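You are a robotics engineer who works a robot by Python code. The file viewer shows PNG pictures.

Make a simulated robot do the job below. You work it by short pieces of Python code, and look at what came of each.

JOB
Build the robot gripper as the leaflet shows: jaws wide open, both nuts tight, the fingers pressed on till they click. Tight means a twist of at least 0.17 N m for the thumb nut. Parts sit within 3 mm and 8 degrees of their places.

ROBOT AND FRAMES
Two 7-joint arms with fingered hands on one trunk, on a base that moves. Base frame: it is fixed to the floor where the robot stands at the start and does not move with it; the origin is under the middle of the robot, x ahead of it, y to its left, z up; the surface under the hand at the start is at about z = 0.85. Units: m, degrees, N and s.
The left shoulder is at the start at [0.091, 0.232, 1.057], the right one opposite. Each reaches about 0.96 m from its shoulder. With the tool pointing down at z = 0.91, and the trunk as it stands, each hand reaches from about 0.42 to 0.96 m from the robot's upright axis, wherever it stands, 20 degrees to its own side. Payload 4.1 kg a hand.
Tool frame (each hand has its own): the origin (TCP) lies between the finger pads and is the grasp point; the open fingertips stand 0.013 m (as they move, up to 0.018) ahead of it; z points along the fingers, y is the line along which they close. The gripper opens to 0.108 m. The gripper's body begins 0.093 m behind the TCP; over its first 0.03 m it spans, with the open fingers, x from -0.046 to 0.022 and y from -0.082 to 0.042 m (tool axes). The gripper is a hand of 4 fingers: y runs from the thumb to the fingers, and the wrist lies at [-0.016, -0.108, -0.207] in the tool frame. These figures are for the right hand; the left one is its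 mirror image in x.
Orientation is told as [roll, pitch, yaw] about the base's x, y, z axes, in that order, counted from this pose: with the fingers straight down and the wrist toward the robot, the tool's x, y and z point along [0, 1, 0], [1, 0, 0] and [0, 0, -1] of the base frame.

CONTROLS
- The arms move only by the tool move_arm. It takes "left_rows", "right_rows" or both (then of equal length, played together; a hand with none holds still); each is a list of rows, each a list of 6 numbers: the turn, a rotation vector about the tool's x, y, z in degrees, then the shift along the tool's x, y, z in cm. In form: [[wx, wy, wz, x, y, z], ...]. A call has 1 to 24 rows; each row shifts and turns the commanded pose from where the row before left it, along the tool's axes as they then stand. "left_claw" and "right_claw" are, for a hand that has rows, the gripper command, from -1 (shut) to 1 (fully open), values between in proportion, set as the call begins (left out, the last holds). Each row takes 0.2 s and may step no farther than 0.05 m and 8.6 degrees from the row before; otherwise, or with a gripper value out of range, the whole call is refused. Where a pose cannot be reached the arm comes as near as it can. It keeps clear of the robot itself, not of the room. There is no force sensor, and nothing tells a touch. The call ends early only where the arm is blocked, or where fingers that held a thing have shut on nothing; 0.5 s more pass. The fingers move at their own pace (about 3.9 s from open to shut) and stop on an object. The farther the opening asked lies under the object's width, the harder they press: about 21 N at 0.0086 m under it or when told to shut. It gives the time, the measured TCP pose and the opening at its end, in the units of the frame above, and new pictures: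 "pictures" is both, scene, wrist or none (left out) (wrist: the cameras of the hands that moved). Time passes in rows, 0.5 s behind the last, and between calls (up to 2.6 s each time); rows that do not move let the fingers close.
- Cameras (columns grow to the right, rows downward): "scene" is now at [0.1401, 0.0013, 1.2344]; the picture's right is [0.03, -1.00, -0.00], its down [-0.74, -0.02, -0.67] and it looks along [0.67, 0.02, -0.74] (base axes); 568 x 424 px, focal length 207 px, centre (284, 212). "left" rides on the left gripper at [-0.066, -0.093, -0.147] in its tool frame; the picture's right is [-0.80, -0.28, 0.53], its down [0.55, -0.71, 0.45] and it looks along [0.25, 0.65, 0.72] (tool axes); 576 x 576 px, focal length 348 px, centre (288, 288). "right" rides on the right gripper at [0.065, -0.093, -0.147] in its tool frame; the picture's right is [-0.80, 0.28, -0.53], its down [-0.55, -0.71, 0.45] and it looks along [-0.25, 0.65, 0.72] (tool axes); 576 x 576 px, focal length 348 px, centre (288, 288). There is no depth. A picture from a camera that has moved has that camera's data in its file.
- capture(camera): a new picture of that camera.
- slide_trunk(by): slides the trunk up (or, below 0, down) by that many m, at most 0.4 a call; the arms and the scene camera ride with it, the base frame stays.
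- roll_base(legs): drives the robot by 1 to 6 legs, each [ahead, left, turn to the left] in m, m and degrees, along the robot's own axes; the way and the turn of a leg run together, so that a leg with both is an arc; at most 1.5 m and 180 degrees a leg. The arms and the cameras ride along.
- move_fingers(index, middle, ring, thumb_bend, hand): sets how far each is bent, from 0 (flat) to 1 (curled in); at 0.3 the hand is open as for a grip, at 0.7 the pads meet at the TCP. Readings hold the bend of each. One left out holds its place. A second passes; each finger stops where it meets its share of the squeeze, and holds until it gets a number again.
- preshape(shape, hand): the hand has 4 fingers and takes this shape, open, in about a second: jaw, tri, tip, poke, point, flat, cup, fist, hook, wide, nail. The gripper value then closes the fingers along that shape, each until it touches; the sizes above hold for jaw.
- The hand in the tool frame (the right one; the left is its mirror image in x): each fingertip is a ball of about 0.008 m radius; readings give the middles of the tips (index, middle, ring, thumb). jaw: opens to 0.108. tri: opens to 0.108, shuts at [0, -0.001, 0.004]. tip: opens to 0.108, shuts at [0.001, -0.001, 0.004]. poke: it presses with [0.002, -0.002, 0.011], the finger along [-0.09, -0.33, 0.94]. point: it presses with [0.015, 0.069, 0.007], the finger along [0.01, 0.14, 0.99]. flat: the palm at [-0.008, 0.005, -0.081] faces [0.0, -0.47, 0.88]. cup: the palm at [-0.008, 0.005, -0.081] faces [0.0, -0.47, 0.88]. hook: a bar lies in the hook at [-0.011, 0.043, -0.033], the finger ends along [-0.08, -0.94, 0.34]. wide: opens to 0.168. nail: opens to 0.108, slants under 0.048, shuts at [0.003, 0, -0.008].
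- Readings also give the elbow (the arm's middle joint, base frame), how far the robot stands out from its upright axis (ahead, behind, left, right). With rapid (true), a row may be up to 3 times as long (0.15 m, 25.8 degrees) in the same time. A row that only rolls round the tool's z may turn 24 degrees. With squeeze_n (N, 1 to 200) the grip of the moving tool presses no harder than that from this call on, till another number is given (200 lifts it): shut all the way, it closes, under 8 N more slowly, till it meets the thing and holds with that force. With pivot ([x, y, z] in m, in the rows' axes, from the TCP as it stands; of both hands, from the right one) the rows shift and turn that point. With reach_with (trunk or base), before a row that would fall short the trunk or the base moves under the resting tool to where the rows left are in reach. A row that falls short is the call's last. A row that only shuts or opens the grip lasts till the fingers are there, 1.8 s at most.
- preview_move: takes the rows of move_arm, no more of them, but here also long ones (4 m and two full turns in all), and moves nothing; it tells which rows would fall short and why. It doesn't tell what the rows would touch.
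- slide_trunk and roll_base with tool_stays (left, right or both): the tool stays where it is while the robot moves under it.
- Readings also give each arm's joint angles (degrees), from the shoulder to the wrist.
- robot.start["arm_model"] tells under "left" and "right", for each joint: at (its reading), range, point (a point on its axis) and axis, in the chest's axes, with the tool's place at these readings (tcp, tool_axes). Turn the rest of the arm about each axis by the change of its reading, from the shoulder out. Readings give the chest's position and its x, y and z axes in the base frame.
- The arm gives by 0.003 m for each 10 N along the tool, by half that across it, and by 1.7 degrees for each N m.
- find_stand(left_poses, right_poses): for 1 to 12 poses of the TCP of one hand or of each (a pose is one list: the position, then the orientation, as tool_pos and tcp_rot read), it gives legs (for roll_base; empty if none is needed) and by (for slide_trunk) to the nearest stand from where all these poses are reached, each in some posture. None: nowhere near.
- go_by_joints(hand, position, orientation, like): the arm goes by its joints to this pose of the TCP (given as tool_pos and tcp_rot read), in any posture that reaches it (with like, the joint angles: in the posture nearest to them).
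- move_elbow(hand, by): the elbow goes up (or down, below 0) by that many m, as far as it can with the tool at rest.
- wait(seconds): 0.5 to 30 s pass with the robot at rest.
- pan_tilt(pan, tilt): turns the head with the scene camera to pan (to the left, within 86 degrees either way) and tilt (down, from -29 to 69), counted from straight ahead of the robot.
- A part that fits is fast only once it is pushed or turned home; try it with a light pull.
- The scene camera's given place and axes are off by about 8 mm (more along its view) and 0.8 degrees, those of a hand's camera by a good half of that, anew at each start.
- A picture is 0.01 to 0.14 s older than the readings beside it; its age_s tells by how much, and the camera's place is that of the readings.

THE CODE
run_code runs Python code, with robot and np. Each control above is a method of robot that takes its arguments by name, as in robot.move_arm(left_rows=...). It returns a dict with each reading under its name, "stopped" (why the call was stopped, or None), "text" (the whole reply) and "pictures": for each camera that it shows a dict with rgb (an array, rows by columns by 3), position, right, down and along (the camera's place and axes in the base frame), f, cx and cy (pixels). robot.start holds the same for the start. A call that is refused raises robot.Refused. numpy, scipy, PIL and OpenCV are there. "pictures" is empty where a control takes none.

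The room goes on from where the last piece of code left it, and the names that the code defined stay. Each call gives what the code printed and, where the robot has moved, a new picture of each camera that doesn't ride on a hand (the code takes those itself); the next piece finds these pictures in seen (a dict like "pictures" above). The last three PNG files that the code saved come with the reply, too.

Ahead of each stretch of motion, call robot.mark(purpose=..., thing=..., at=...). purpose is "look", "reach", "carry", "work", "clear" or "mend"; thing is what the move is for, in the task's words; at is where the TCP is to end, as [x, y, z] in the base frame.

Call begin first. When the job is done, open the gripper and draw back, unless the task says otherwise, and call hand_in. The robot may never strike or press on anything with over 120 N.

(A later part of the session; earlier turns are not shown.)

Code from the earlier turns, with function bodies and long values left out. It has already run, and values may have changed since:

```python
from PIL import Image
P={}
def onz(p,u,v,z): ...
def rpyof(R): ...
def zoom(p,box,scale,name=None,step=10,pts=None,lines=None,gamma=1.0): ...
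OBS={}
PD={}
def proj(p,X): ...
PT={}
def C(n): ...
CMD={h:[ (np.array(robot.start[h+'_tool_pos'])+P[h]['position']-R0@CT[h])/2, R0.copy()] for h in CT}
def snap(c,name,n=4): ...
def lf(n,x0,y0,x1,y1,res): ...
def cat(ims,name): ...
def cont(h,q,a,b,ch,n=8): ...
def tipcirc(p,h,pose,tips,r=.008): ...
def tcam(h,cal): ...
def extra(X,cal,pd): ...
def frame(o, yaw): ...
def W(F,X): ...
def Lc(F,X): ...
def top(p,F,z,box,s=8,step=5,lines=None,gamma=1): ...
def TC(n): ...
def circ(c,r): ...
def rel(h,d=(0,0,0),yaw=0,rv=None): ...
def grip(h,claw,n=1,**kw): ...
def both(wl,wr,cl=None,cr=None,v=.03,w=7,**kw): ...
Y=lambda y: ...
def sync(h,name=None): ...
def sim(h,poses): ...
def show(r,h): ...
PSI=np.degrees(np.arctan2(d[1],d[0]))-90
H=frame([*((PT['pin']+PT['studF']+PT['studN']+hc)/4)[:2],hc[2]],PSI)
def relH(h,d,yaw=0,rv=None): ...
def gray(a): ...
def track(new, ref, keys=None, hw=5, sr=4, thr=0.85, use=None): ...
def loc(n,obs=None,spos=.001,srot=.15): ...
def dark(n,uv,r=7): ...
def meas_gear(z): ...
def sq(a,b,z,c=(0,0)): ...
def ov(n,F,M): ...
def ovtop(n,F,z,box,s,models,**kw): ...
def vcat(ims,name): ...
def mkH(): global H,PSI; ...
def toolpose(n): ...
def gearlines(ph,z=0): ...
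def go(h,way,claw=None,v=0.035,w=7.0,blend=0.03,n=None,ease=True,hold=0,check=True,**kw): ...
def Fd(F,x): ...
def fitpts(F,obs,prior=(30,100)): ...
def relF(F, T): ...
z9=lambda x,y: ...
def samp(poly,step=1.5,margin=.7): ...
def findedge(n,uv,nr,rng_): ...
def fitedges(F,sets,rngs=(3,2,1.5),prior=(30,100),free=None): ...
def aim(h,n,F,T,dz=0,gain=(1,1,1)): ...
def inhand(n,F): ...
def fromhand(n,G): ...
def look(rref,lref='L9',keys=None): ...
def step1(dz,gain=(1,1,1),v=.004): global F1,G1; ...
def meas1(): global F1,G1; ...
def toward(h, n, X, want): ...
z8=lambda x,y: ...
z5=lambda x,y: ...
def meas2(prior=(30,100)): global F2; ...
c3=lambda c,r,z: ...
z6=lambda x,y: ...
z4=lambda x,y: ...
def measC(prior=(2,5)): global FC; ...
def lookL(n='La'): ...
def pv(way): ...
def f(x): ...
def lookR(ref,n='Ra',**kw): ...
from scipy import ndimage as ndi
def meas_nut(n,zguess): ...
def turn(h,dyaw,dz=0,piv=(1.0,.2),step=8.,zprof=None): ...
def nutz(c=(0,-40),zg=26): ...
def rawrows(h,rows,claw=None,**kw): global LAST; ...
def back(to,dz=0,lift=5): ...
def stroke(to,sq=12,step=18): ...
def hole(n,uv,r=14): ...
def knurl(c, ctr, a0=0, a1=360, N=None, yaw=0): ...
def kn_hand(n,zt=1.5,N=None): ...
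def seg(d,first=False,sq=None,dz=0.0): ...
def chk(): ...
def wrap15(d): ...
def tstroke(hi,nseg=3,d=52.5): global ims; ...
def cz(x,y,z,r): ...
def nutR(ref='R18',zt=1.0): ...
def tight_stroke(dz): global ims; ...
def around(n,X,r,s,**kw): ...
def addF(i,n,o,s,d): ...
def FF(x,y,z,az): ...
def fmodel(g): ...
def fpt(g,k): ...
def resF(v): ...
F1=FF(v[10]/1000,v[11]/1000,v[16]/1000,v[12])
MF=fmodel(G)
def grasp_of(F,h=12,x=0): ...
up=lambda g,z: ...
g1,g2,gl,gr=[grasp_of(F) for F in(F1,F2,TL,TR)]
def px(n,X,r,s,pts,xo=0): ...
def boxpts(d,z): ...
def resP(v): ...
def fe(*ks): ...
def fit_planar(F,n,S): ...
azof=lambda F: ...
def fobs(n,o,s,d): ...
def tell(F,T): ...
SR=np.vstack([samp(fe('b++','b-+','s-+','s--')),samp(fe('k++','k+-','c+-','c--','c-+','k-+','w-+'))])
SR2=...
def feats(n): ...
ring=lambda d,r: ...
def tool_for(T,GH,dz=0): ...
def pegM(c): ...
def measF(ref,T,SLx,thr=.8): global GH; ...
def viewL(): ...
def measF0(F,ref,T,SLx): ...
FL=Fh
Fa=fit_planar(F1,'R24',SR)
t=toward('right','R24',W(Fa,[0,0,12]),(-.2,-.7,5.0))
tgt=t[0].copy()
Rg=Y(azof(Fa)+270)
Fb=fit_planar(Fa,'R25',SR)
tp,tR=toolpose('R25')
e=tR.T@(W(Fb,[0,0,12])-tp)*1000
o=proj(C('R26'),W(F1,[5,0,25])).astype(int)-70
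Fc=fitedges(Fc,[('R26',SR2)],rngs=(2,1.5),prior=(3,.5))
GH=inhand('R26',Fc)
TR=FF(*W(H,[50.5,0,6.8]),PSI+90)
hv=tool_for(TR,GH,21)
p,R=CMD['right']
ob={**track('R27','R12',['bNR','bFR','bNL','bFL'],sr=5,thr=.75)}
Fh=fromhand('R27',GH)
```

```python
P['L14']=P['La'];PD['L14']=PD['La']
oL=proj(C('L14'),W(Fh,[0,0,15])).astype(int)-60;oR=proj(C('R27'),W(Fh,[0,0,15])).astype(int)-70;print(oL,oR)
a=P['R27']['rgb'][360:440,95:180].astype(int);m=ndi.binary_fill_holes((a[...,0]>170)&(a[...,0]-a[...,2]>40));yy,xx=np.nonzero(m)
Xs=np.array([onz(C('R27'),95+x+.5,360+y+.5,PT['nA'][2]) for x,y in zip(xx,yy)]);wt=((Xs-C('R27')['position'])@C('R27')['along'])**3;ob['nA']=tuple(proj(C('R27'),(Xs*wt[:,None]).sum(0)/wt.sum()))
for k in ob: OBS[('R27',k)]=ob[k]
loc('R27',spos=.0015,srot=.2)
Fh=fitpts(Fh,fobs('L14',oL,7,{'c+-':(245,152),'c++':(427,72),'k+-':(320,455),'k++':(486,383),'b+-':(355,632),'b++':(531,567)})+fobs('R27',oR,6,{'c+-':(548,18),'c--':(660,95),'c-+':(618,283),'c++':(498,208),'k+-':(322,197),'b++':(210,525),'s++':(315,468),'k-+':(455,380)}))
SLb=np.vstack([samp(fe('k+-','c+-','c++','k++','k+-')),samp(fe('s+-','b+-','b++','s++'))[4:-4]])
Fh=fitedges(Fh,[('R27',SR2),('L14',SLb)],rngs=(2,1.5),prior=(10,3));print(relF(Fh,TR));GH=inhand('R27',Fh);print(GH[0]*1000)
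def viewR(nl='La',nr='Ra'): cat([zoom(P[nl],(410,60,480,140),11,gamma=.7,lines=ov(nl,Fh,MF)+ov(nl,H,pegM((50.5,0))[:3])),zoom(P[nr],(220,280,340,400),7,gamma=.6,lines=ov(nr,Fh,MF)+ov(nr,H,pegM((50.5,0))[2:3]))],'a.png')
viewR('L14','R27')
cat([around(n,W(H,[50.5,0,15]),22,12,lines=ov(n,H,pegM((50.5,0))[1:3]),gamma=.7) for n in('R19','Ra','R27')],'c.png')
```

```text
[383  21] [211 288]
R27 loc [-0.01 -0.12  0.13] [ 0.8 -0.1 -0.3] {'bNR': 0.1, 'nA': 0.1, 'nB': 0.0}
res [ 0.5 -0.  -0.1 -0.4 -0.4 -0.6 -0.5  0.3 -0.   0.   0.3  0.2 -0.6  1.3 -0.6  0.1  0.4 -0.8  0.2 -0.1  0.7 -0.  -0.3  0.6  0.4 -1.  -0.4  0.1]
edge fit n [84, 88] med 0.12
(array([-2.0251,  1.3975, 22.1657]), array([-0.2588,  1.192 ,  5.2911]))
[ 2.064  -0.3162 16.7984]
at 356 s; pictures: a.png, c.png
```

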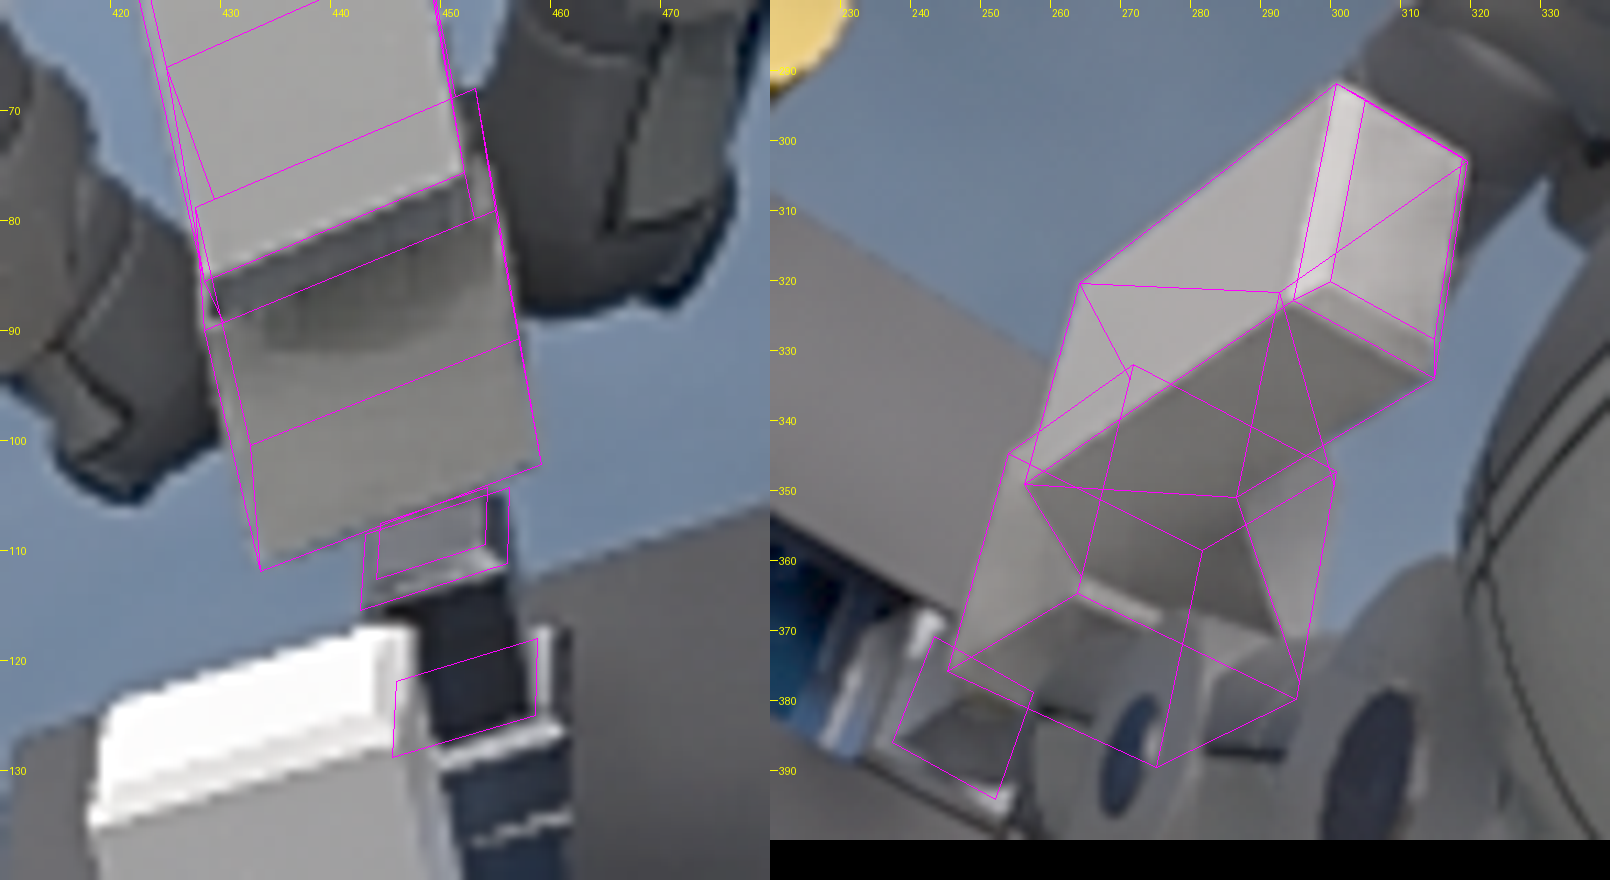

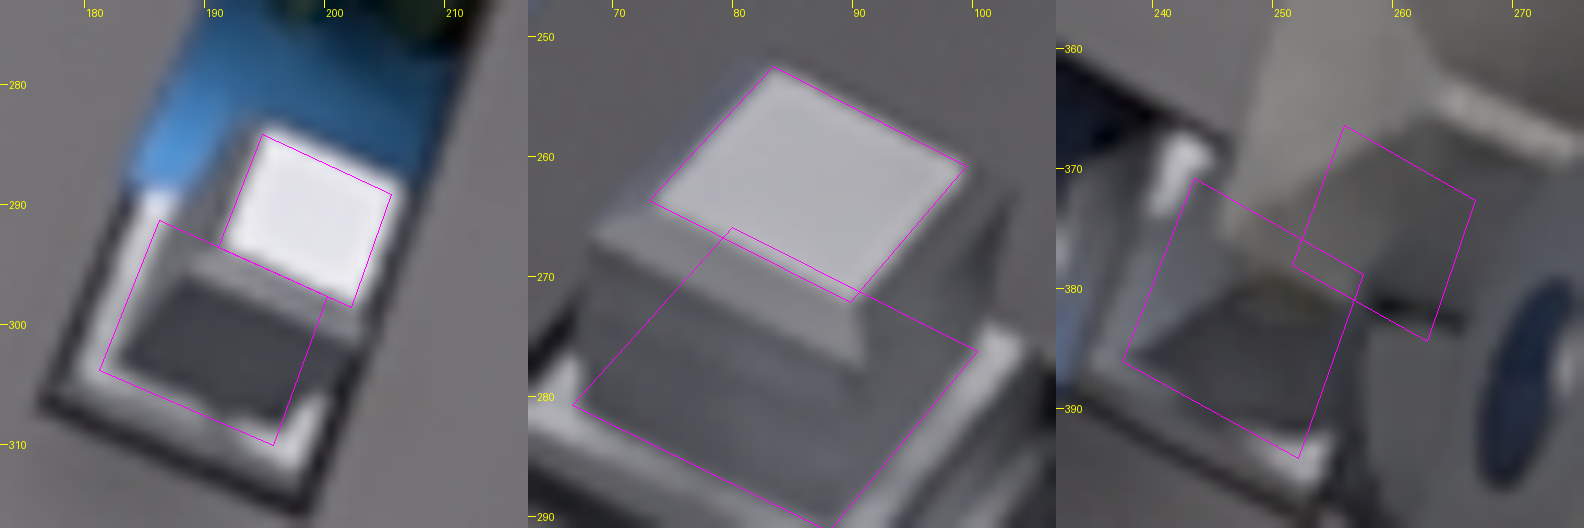

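```python
go('right',[aim('right','R27',Fh,TR,16)],v=.004,w=2.5)
Fh=measF('R27',TR,SLb);viewR()
```

```text
right t 357.0 pos [0.4614, 0.0638, 0.9496] rot [-1.0, -1.6, 3.6] err mm [1.6 0.2 0.6] cmd rot [-0.7 -1.5  3.6] gap 0.0133 q [ 96.  31. -95. 128.  49. -86. 120.] elb [ 0.41 -0.28  1.25] stopped None
La cam-derived tool err mm [ 0.7 -1.2 -0.6] deg [ 0.06 -0.08 -0.26]
La loc [ 0.04 -0.01 -0.01] [0.3 0.8 0.8] {'bNL': 0.1, 'bFL': 0.1, 'hbF': 0.1, 'ebN': 0.3, 'ebF': 0.4, 'pN': 0.0, 'pF': 0.2}
Ra cam-derived tool err mm [ 1.5 -0.   3.3] deg [-0.33 -0.16  0.05]
Ra loc [ 0.03 -0.04  0.22] [-0.2  1.  -1.6] {'bNR': 0.1, 'nA': 0.1, 'nB': 0.1}
edge fit n [85, 79] med 0.09
rel [array([-0.24,  0.3 , 16.09]), array([-0.48, -0.29,  0.14])] in hand [ 2.05 -0.68 16.68] turned [ 0.19 -0.12  0.19]
at 357 s; pictures: scene, a.png
```

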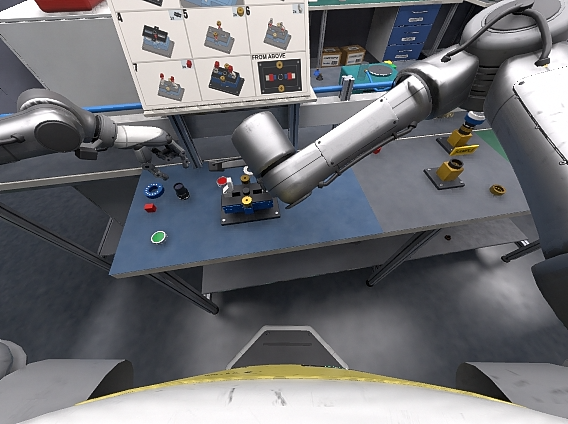

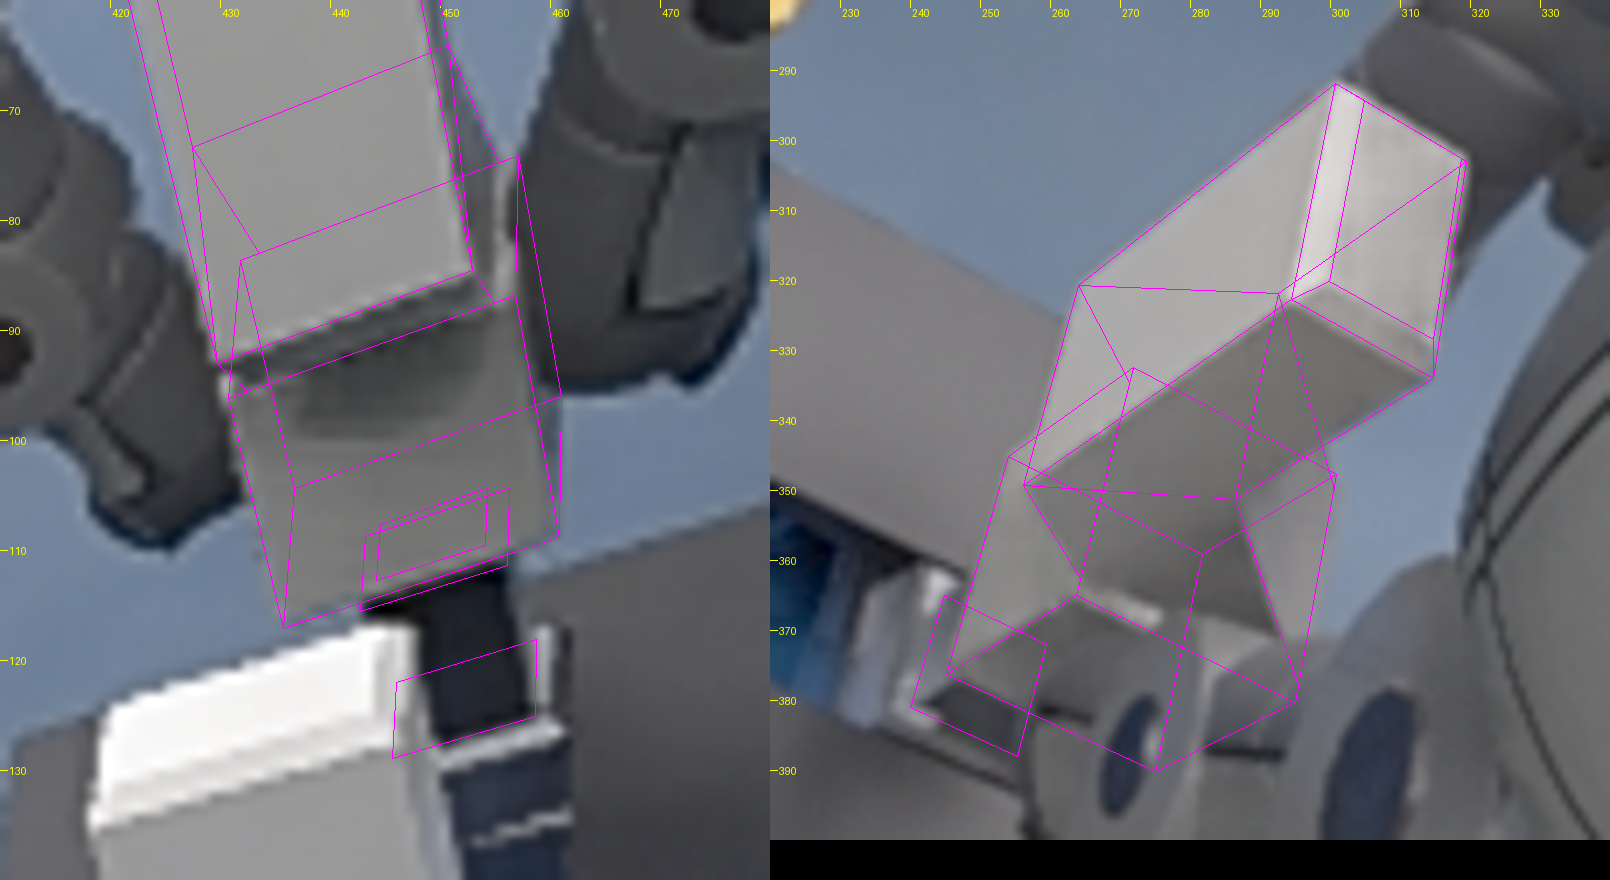

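```python
SLc=np.vstack([samp(fe('k+-','c+-','c++','k++','k+-')),samp(fe('b++','s++'))[:-4],samp(fe('b+-','b++'))[-5:]])
go('right',[relH('right',(.1,-.2,-7))],v=.003)
Fh=measF('R27',TR,SLc);d,r=relF(Fh,TR);off0=Lc(H,toolpose('Ra')[0])[2]-Lc(H,CMD['right'][0])[2];print(off0)
if d[2]<10 and np.abs(r).max()<4:
    robot.mark(purpose='work',thing='second white finger',at=[float(x) for x in CMD['right'][0]-[0,0,.012]])
    go('right',[relH('right',(0,0,-d[2]-5.8))],v=.003)
    Fh=measF('R27',TR,SLc);print(Lc(H,toolpose('Ra')[0]),Lc(H,CMD['right'][0]))
viewR()
```

```text
right t 358.3 pos [0.4601, 0.064, 0.9438] rot [-1.0, -1.6, 3.7] err mm [0.4 0.5 1.8] cmd rot [-0.7 -1.5  3.6] gap 0.0133 q [ 95.  31. -96. 128.  48. -86. 120.] elb [ 0.4  -0.28  1.24] stopped None
La cam-derived tool err mm [ 0.6 -1.  -0.7] deg [ 0.04 -0.07 -0.26]
La loc [0.04 0.   0.  ] [0.4 0.8 0.8] {'bNL': 0.1, 'bFL': 0.1, 'hbF': 0.2, 'ebN': 0.3, 'ebF': 0.4, 'pN': 0.1, 'pF': 0.1}
Ra cam-derived tool err mm [0.8 0.3 2.6] deg [-0.31 -0.19  0.22]
Ra loc [-0.    0.    0.12] [ 0.2  0.5 -0.7] {'bNR': 0.0, 'nA': 0.1, 'nB': 0.1}
edge fit n [84, 70] med 0.11
rel [array([ 0.14, -0.02,  9.64]), array([ 0.12,  1.92, -2.26])] in hand [ 2.11 -0.15 16.41] turned [-0.34  2.19  2.54]
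1.9224567157407648
right t 360.2 pos [0.4608, 0.0648, 0.9318] rot [-0.7, -1.8, 3.8] err mm [1.1 1.3 5.2] cmd rot [-0.7 -1.5  3.6] gap 0.0136 q [ 94.  30. -97. 127.  46. -86. 121.] elb [ 0.41 -0.28  1.23] stopped None
La cam-derived tool err mm [ 0.  -0.2  0.4] deg [ 0.08 -0.09 -0.29]
La loc [0.03 0.01 0.01] [ 0.6 -0.1 -0.2] {'bNL': 0.0, 'bFL': 0.1, 'hbF': 0.1, 'ebN': 0.2, 'ebF': 0.5, 'pN': 0.0, 'pF': 0.2}
Ra cam-derived tool err mm [1.3 0.9 6.4] deg [-0.11 -0.43  0.21]
Ra loc [-0.03  0.01  0.14] [-0.3  0.3  0.4] {'bNR': 0.0, 'nA': 0.1, 'nB': 0.2}
edge fit n [85, 69] med 0.11
rel [array([ 0.16, -0.02,  0.18]), array([-0.1 ,  0.34, -2.41])] in hand [ 1.63 -0.2  15.31] turned [ 0.34 -1.76  0.11]
[52.0156 -0.4679 22.3084] [53.2503 -1.795  15.5237]
at 360 s; pictures: scene, a.png
```

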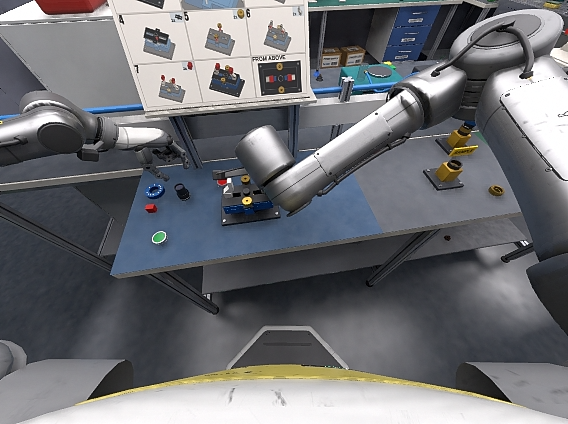

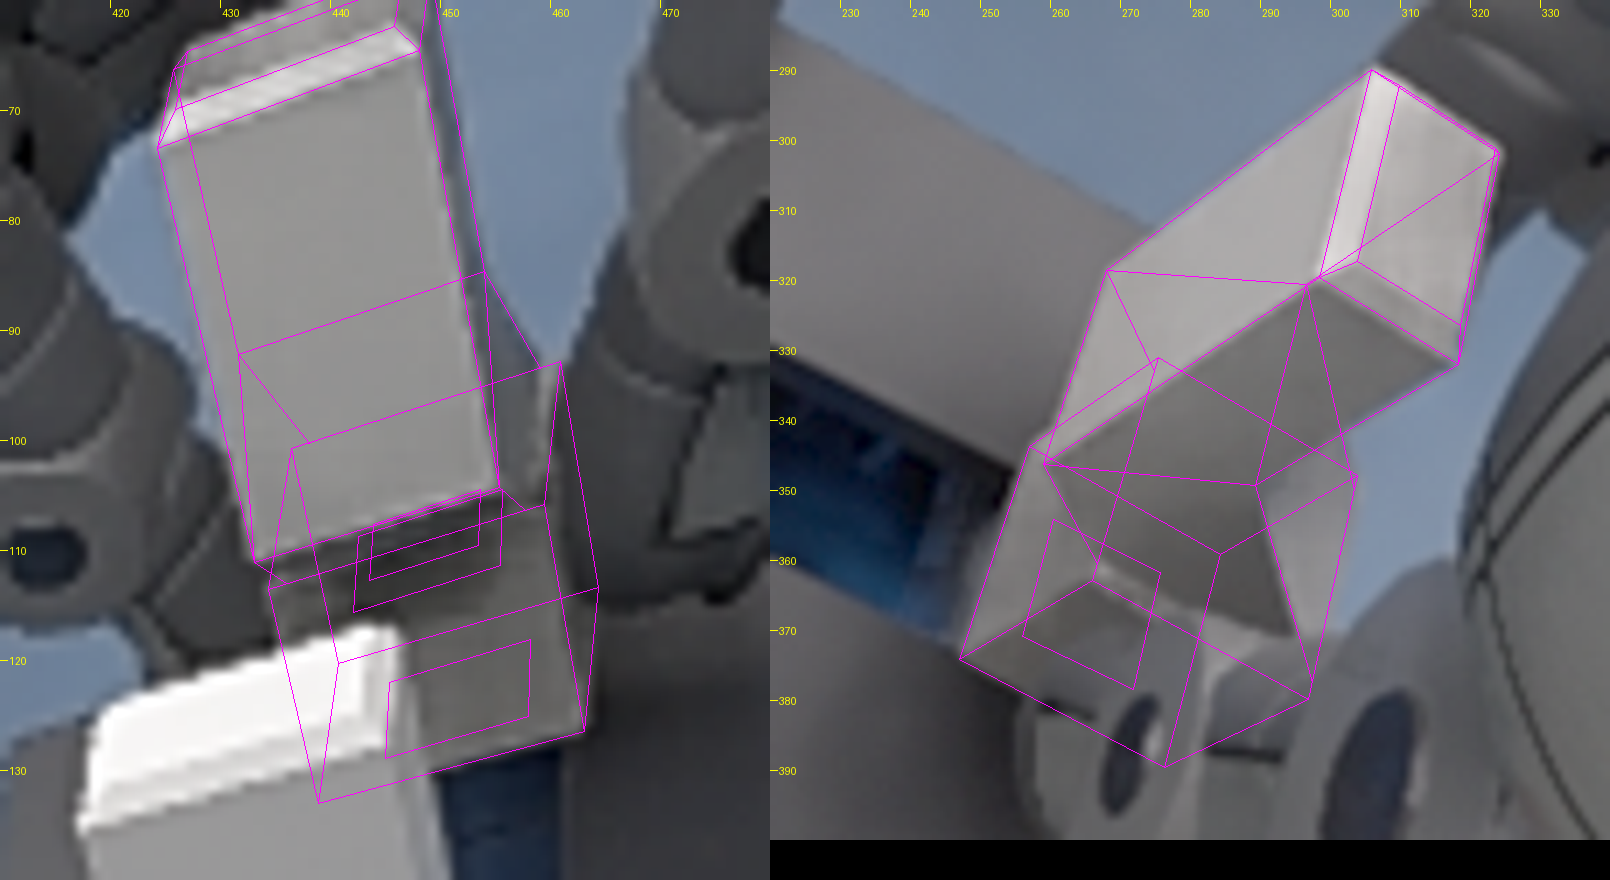

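```python
zc=Lc(H,CMD['right'][0])[2]
go('right',[relH('right',(0,0,24.4-zc))],v=.003,ease=False)
Fh=measF('R27',TR,SLc);print(Lc(H,toolpose('Ra')[0]),Lc(H,CMD['right'][0]));viewR()
```

```text
right t 361.3 pos [0.4608, 0.0629, 0.9346] rot [-0.9, -1.5, 3.7] err mm [ 1.1 -0.6 -0.8] cmd rot [-0.7 -1.5  3.6] gap 0.0135 q [ 94.  30. -97. 128.  47. -86. 120.] elb [ 0.41 -0.28  1.24] stopped None
La cam-derived tool err mm [ 0.2  0.5 -1. ] deg [ 0.   -0.12 -0.25]
La loc [-0.05 -0.03 -0.01] [ 0.9 -0.3  0.9] {'bNL': 0.1, 'bFL': 0.1, 'hbF': 0.1, 'ebN': 0.3, 'ebF': 0.5, 'pN': 0.1, 'pF': 0.2}
Ra cam-derived tool err mm [0.9 1.2 1.6] deg [-0.36 -0.2   0.22]
Ra loc [0.   0.03 0.11] [ 0.6  0.2 -1.2] {'bNR': 0.0, 'nA': 0.1, 'nB': 0.2}
edge fit n [87, 68] med 0.1
rel [array([0.13, 0.01, 1.24]), array([-0.34, -0.15, -2.45])] in hand [ 1.61 -0.56 16.71] turned [-0.08 -0.3   0.01]
[51.9313 -0.0309 24.7902] [53.2503 -1.795  24.4   ]
at 361 s; pictures: scene, a.png
```

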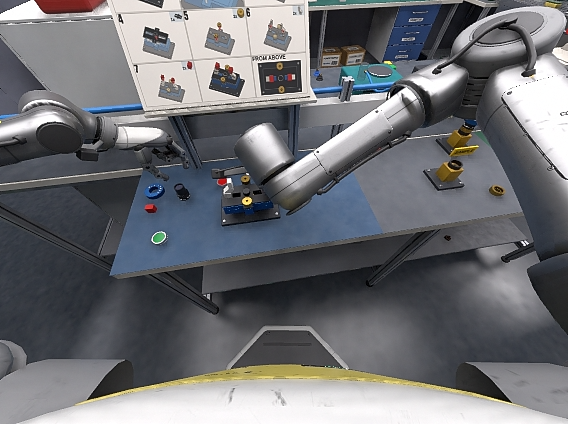

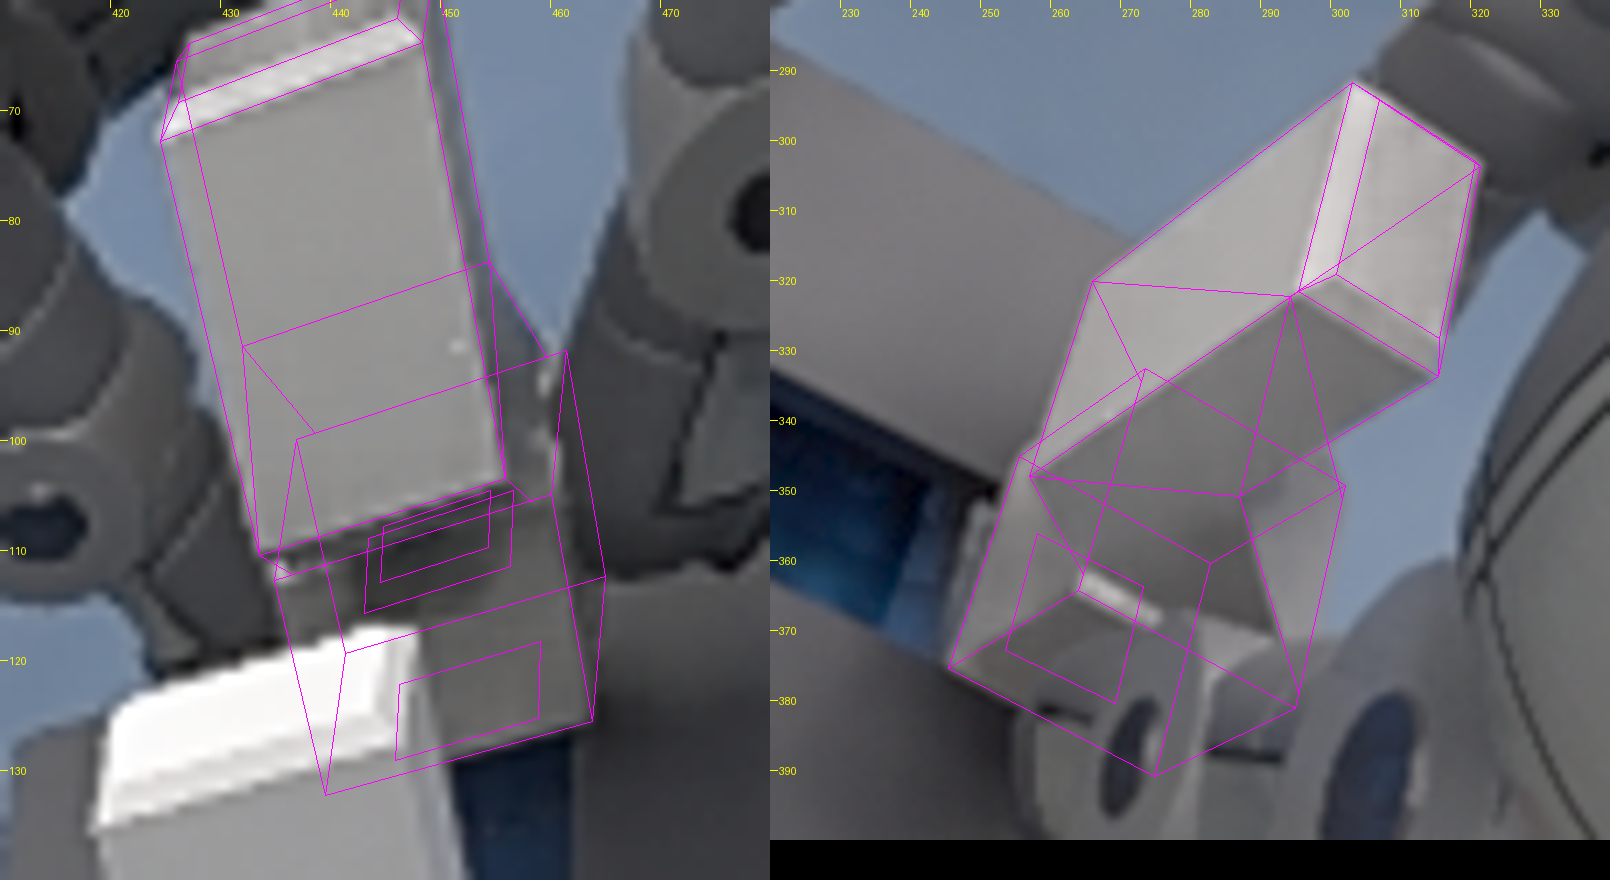

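```python
P['Q1']=P['Ra'];PD['Q1']=PD['Ra'];P['QL1']=P['La'];PD['QL1']=PD['La']
go('right',[relH('right',(0,0,1.5))],n=1)
Fh=measF('R27',TR,SLc);print(Lc(H,toolpose('Ra')[0]),Lc(H,CMD['right'][0]));viewR()
```

```text
right t 362.0 pos [0.4591, 0.0651, 0.9384] rot [-0.9, -1.7, 3.7] err mm [-0.6  1.6  1.5] cmd rot [-0.7 -1.5  3.6] gap 0.0133 q [ 94.  30. -96. 128.  47. -86. 120.] elb [ 0.41 -0.28  1.24] stopped None
La cam-derived tool err mm [0.4 0.  0.2] deg [ 0.01 -0.22 -0.26]
La loc [ 0.02  0.04 -0.01] [ 0.3 -0.1  0.6] {'bNL': 0.1, 'bFL': 0.0, 'hbF': 0.5, 'ebN': 0.2, 'ebF': 0.6, 'pN': 0.2, 'pF': 0.2}
Ra cam-derived tool err mm [0.8 1.1 3.5] deg [-0.36 -0.21  0.18]
Ra loc [ 0.04 -0.02  0.15] [ 0.5  0.3 -0.8] {'bNR': 0.1, 'nA': 0.1, 'nB': 0.1}
edge fit n [85, 70] med 0.12
rel [array([0.09, 0.3 , 5.52]), array([ 0.03, -0.17, -2.48])] in hand [ 1.57 -0.31 16.27] turned [-0.29 -0.03  0.04]
[51.8423  0.0031 28.619 ] [53.2503 -1.795  25.9   ]
at 362 s; pictures: scene, a.png
```

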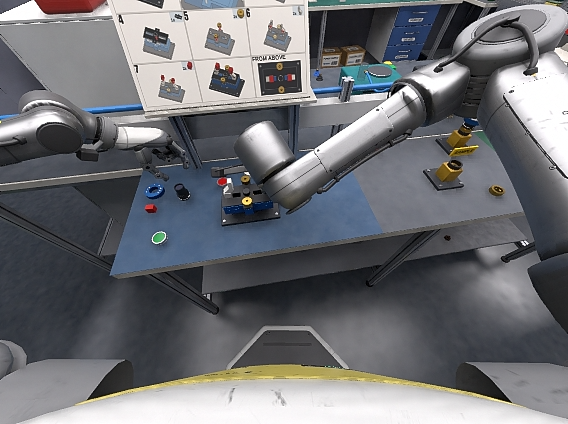

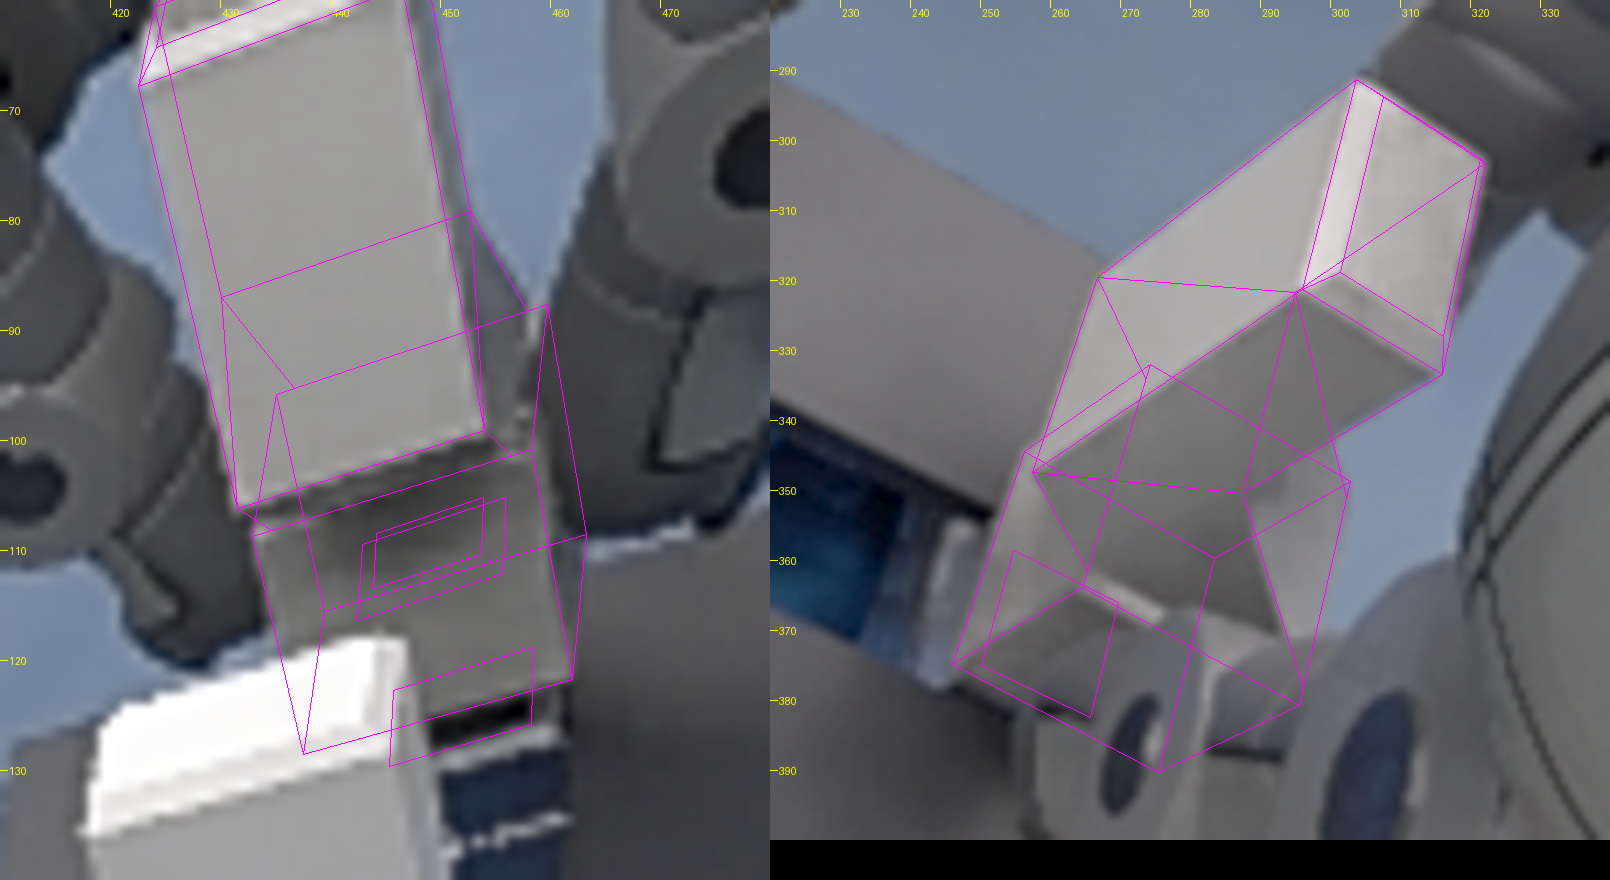

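```python
robot.mark(purpose='mend',thing='second white finger',at=[float(x) for x in CMD['right'][0]-[0,0,.006]])
go('right',[relH('right',(0,0,10.5))],v=.005)
Fh=measF('R27',TR,SLb);print(Lc(H,toolpose('Ra')[0]),Lc(H,CMD['right'][0]));viewR()
```

```text
right t 363.3 pos [0.462, 0.0648, 0.9477] rot [-1.0, -1.6, 3.7] err mm [2.3 1.3 0.3] cmd rot [-0.7 -1.5  3.6] gap 0.0134 q [ 95.  31. -95. 128.  48. -87. 120.] elb [ 0.41 -0.28  1.25] stopped None
La cam-derived tool err mm [ 0.8  0.1 -0.3] deg [ 0.01 -0.19 -0.25]
La loc [-0.01  0.04 -0.01] [ 0.2 -0.2  0.4] {'bNL': 0.1, 'bFL': 0.1, 'hbF': 0.1, 'ebN': 0.2, 'ebF': 0.5, 'pN': 0.1, 'pF': 0.2}
Ra cam-derived tool err mm [0.9 1.4 2.6] deg [-0.36 -0.15  0.21]
Ra loc [ 0.04 -0.05  0.13] [ 0.1  0.  -0.9] {'bNR': 0.1, 'nA': 0.1, 'nB': 0.1}
edge fit n [83, 82] med 0.14
rel [array([ 0.24, -0.01, 14.74]), array([-0.  , -0.98, -2.48])] in hand [ 1.34 -0.3  16.59] turned [-0.07 -0.8  -0.02]
[51.759  -0.29   38.1435] [53.2503 -1.795  36.4   ]
at 363 s; pictures: scene, a.png
```

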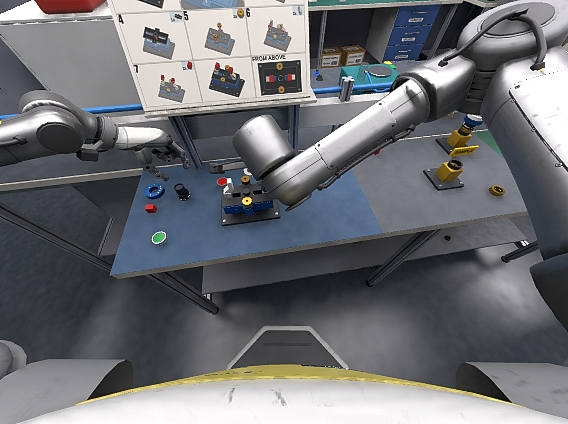

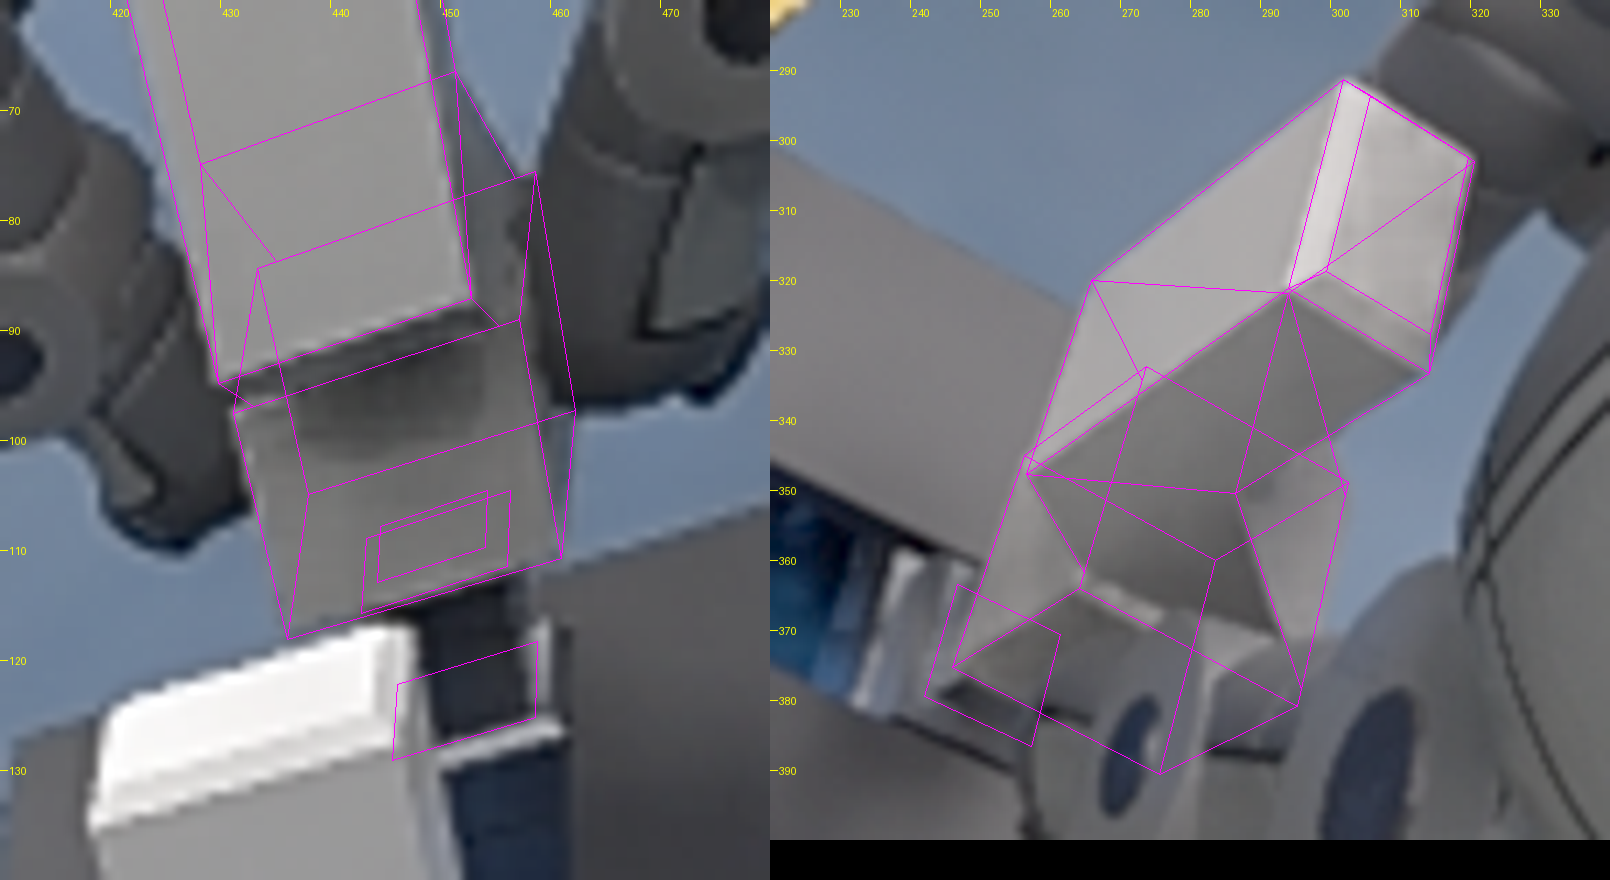

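```python
def toz(z,v=.004,**kw):
    global Fh
    go('right',[relH('right',(0,0,z-Lc(H,CMD['right'][0])[2]))],v=v,**kw)
def mz(S):
    global Fh
    import io,contextlib
    with contextlib.redirect_stdout(io.StringIO()): Fh=measF('R27',TR,S)
    d,r=relF(Fh,TR);zc=Lc(H,CMD['right'][0])[2];print('  cmd %.1f part'%zc,d.round(2),r.round(1),'tcp-cmd %.2f'%(Lc(H,toolpose('Ra')[0])[2]-zc),'in hand %.2f'%(GH[0][2]*1000),'part-cmd %.2f'%(d[2]-zc+21.4));return d,r
go('right',[relH('right',(0,0,3),yaw=1.0)],n=1);d,r=mz(SLb)
go('right',[relH('right',(.1-d[0],-d[1],-2)),relH('right',(.1-d[0],-d[1],-9))],v=.004,blend=.001);d,r=mz(SLc)
if d[2]<10.3:
    for z in(20.8,18.3,14.5): toz(z,ease=False);mz(SLc)
viewR()
```

```text
right t 364.0 pos [0.4582, 0.0642, 0.9512] rot [-0.7, -1.6, 4.5] err mm [-1.5  0.7  0.8] cmd rot [-0.7 -1.5  4.6] gap 0.0134 q [ 95.  32. -95. 129.  48. -86. 119.] elb [ 0.41 -0.29  1.25] stopped None
  cmd 39.4 part [ 0.39 -1.4  17.66] [-0.2 -0.8 -1.9] tcp-cmd 1.52 in hand 16.44 part-cmd -0.34
right t 365.3 pos [0.4614, 0.0648, 0.9453] rot [-0.8, -1.6, 4.5] err mm [0.4 0.8 3.9] cmd rot [-0.7 -1.5  4.6] gap 0.013 q [ 95.  31. -96. 128.  48. -85. 119.] elb [ 0.4  -0.28  1.25] stopped None
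  cmd 30.4 part [-0.19  0.85 12.42] [-1.2 -0.2 -1.4] tcp-cmd 4.54 in hand 15.70 part-cmd 3.42
at 365 s; pictures: scene, a.png
```

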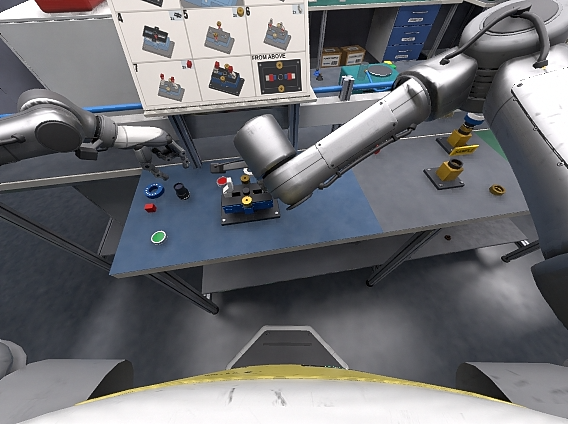

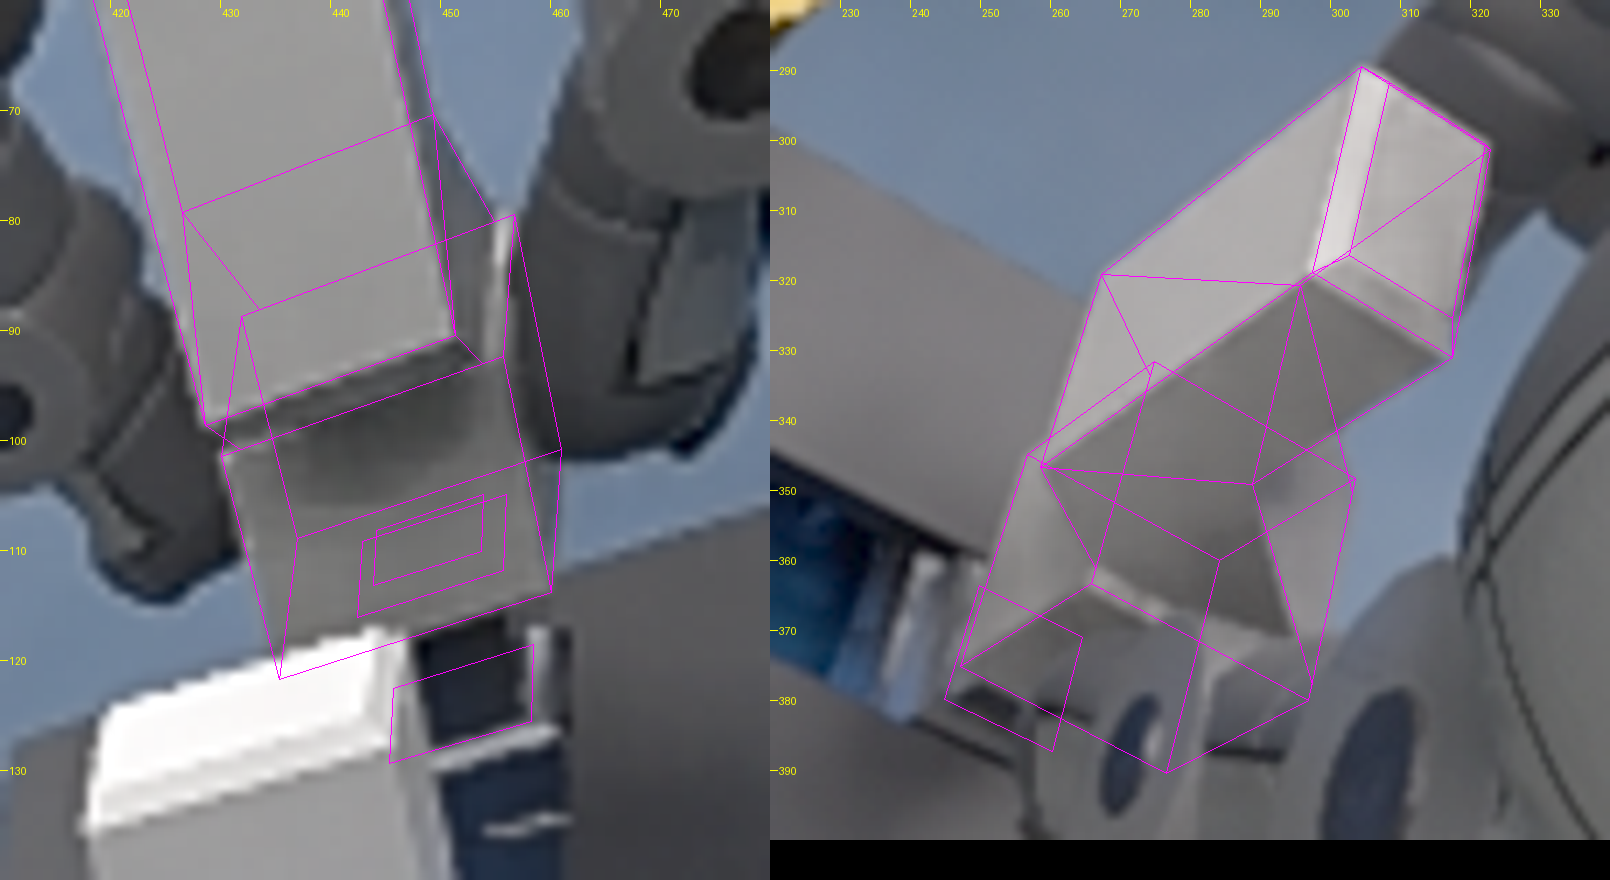

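```python
go('right',[relH('right',(.2,-1.3,1.5))],n=1);d,r=mz(SLc)
viewR()
```

```text
right t 366.0 pos [0.4616, 0.0645, 0.9424] rot [-0.7, -1.6, 4.5] err mm [ 1.9  0.9 -0.5] cmd rot [-0.7 -1.5  4.6] gap 0.0131 q [ 95.  31. -96. 128.  48. -85. 120.] elb [ 0.41 -0.28  1.24] stopped None
  cmd 31.9 part [0.3  0.34 9.37] [-0.   0.3 -1.7] tcp-cmd 0.83 in hand 16.53 part-cmd -1.13
at 366 s; pictures: scene, a.png
```

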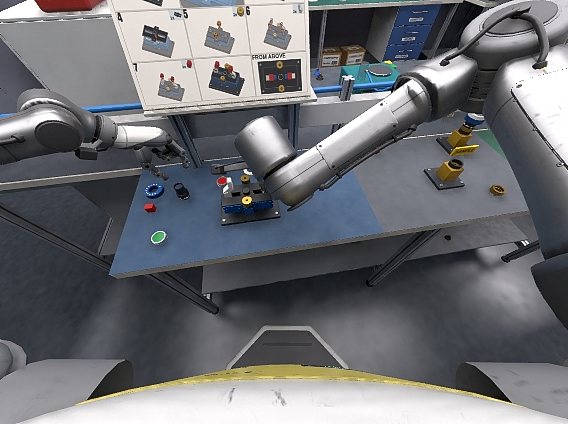

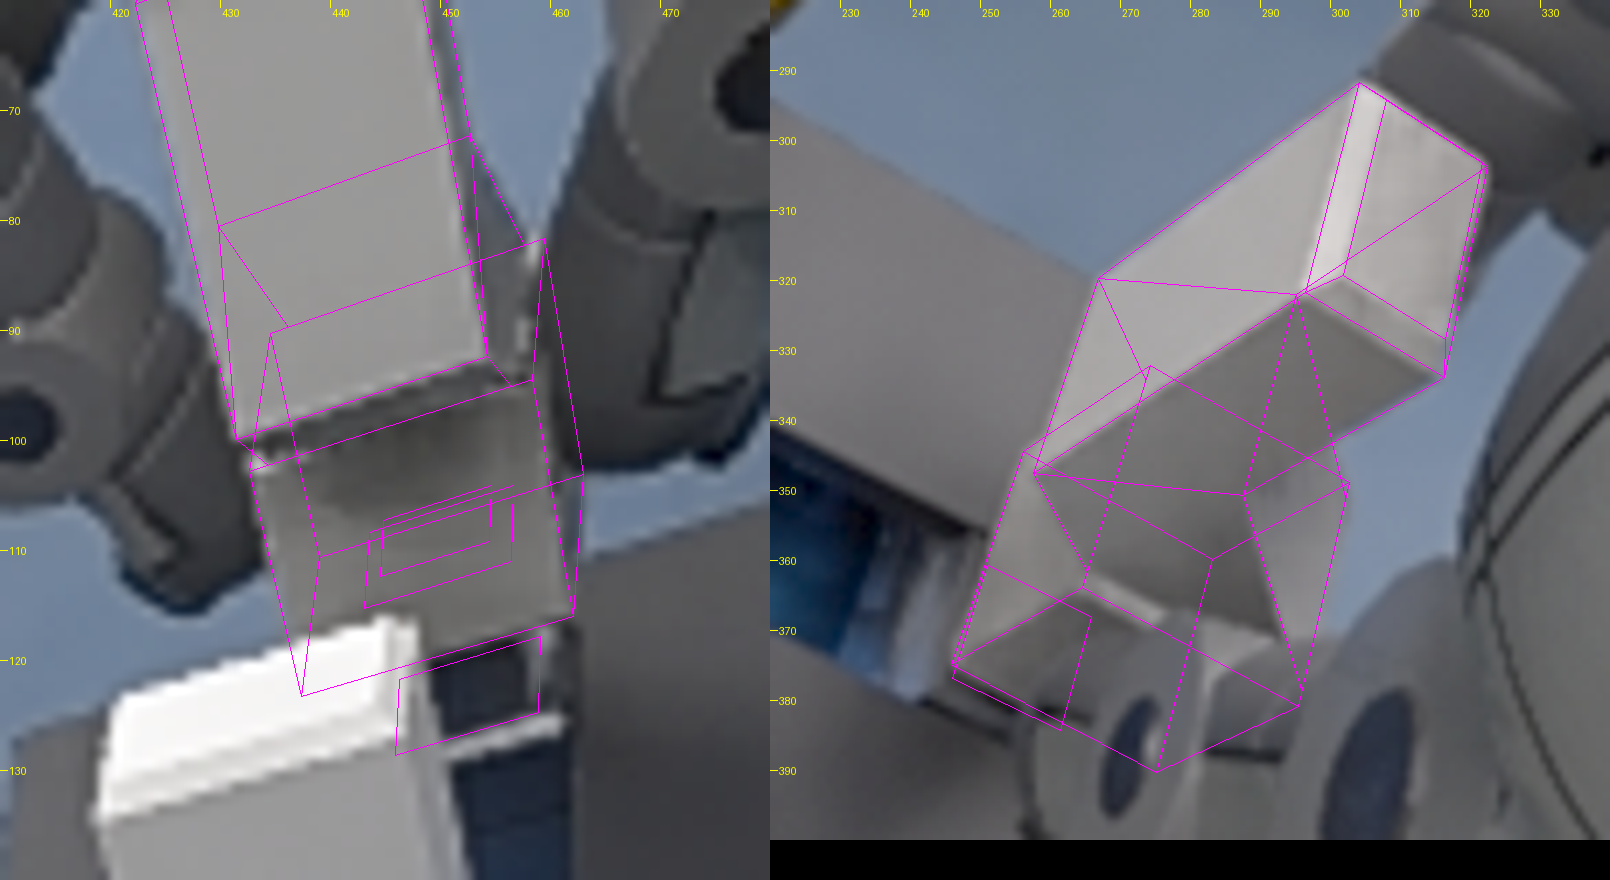

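```python
robot.mark(purpose='work',thing='second white finger',at=[float(x) for x in CMD['right'][0]-[0,0,.010]])
for z in(20.8,18.3,14.3): toz(z,ease=False);mz(SLc)
viewR()
```

```text
right t 367.1 pos [0.4604, 0.0645, 0.9344] rot [-0.8, -1.7, 4.6] err mm [0.7 0.9 2.6] cmd rot [-0.7 -1.5  4.6] gap 0.0131 q [ 94.  31. -97. 128.  46. -85. 120.] elb [ 0.41 -0.28  1.24] stopped None
  cmd 20.8 part [0.27 0.16 0.97] [-0.2  0.3 -1.7] tcp-cmd 3.21 in hand 16.22 part-cmd 1.57
right t 367.8 pos [0.4601, 0.0646, 0.9325] rot [-0.8, -1.6, 4.5] err mm [0.4 1.  3.2] cmd rot [-0.7 -1.5  4.6] gap 0.0132 q [ 94.  31. -97. 128.  46. -85. 120.] elb [ 0.41 -0.28  1.23] stopped None
  cmd 18.3 part [0.25 0.2  0.34] [-0.   0.2 -1.8] tcp-cmd 4.69 in hand 15.83 part-cmd 3.44
right t 368.5 pos [0.4605, 0.0644, 0.9325] rot [-0.7, -1.8, 4.5] err mm [0.8 0.8 7.2] cmd rot [-0.7 -1.5  4.6] gap 0.0133 q [ 94.  31. -97. 128.  46. -85. 120.] elb [ 0.41 -0.28  1.24] stopped None
  cmd 14.3 part [0.17 0.1  0.28] [-0.1  0.3 -1.7] tcp-cmd 8.00 in hand 15.20 part-cmd 7.38
at 368 s; pictures: scene, a.png
```

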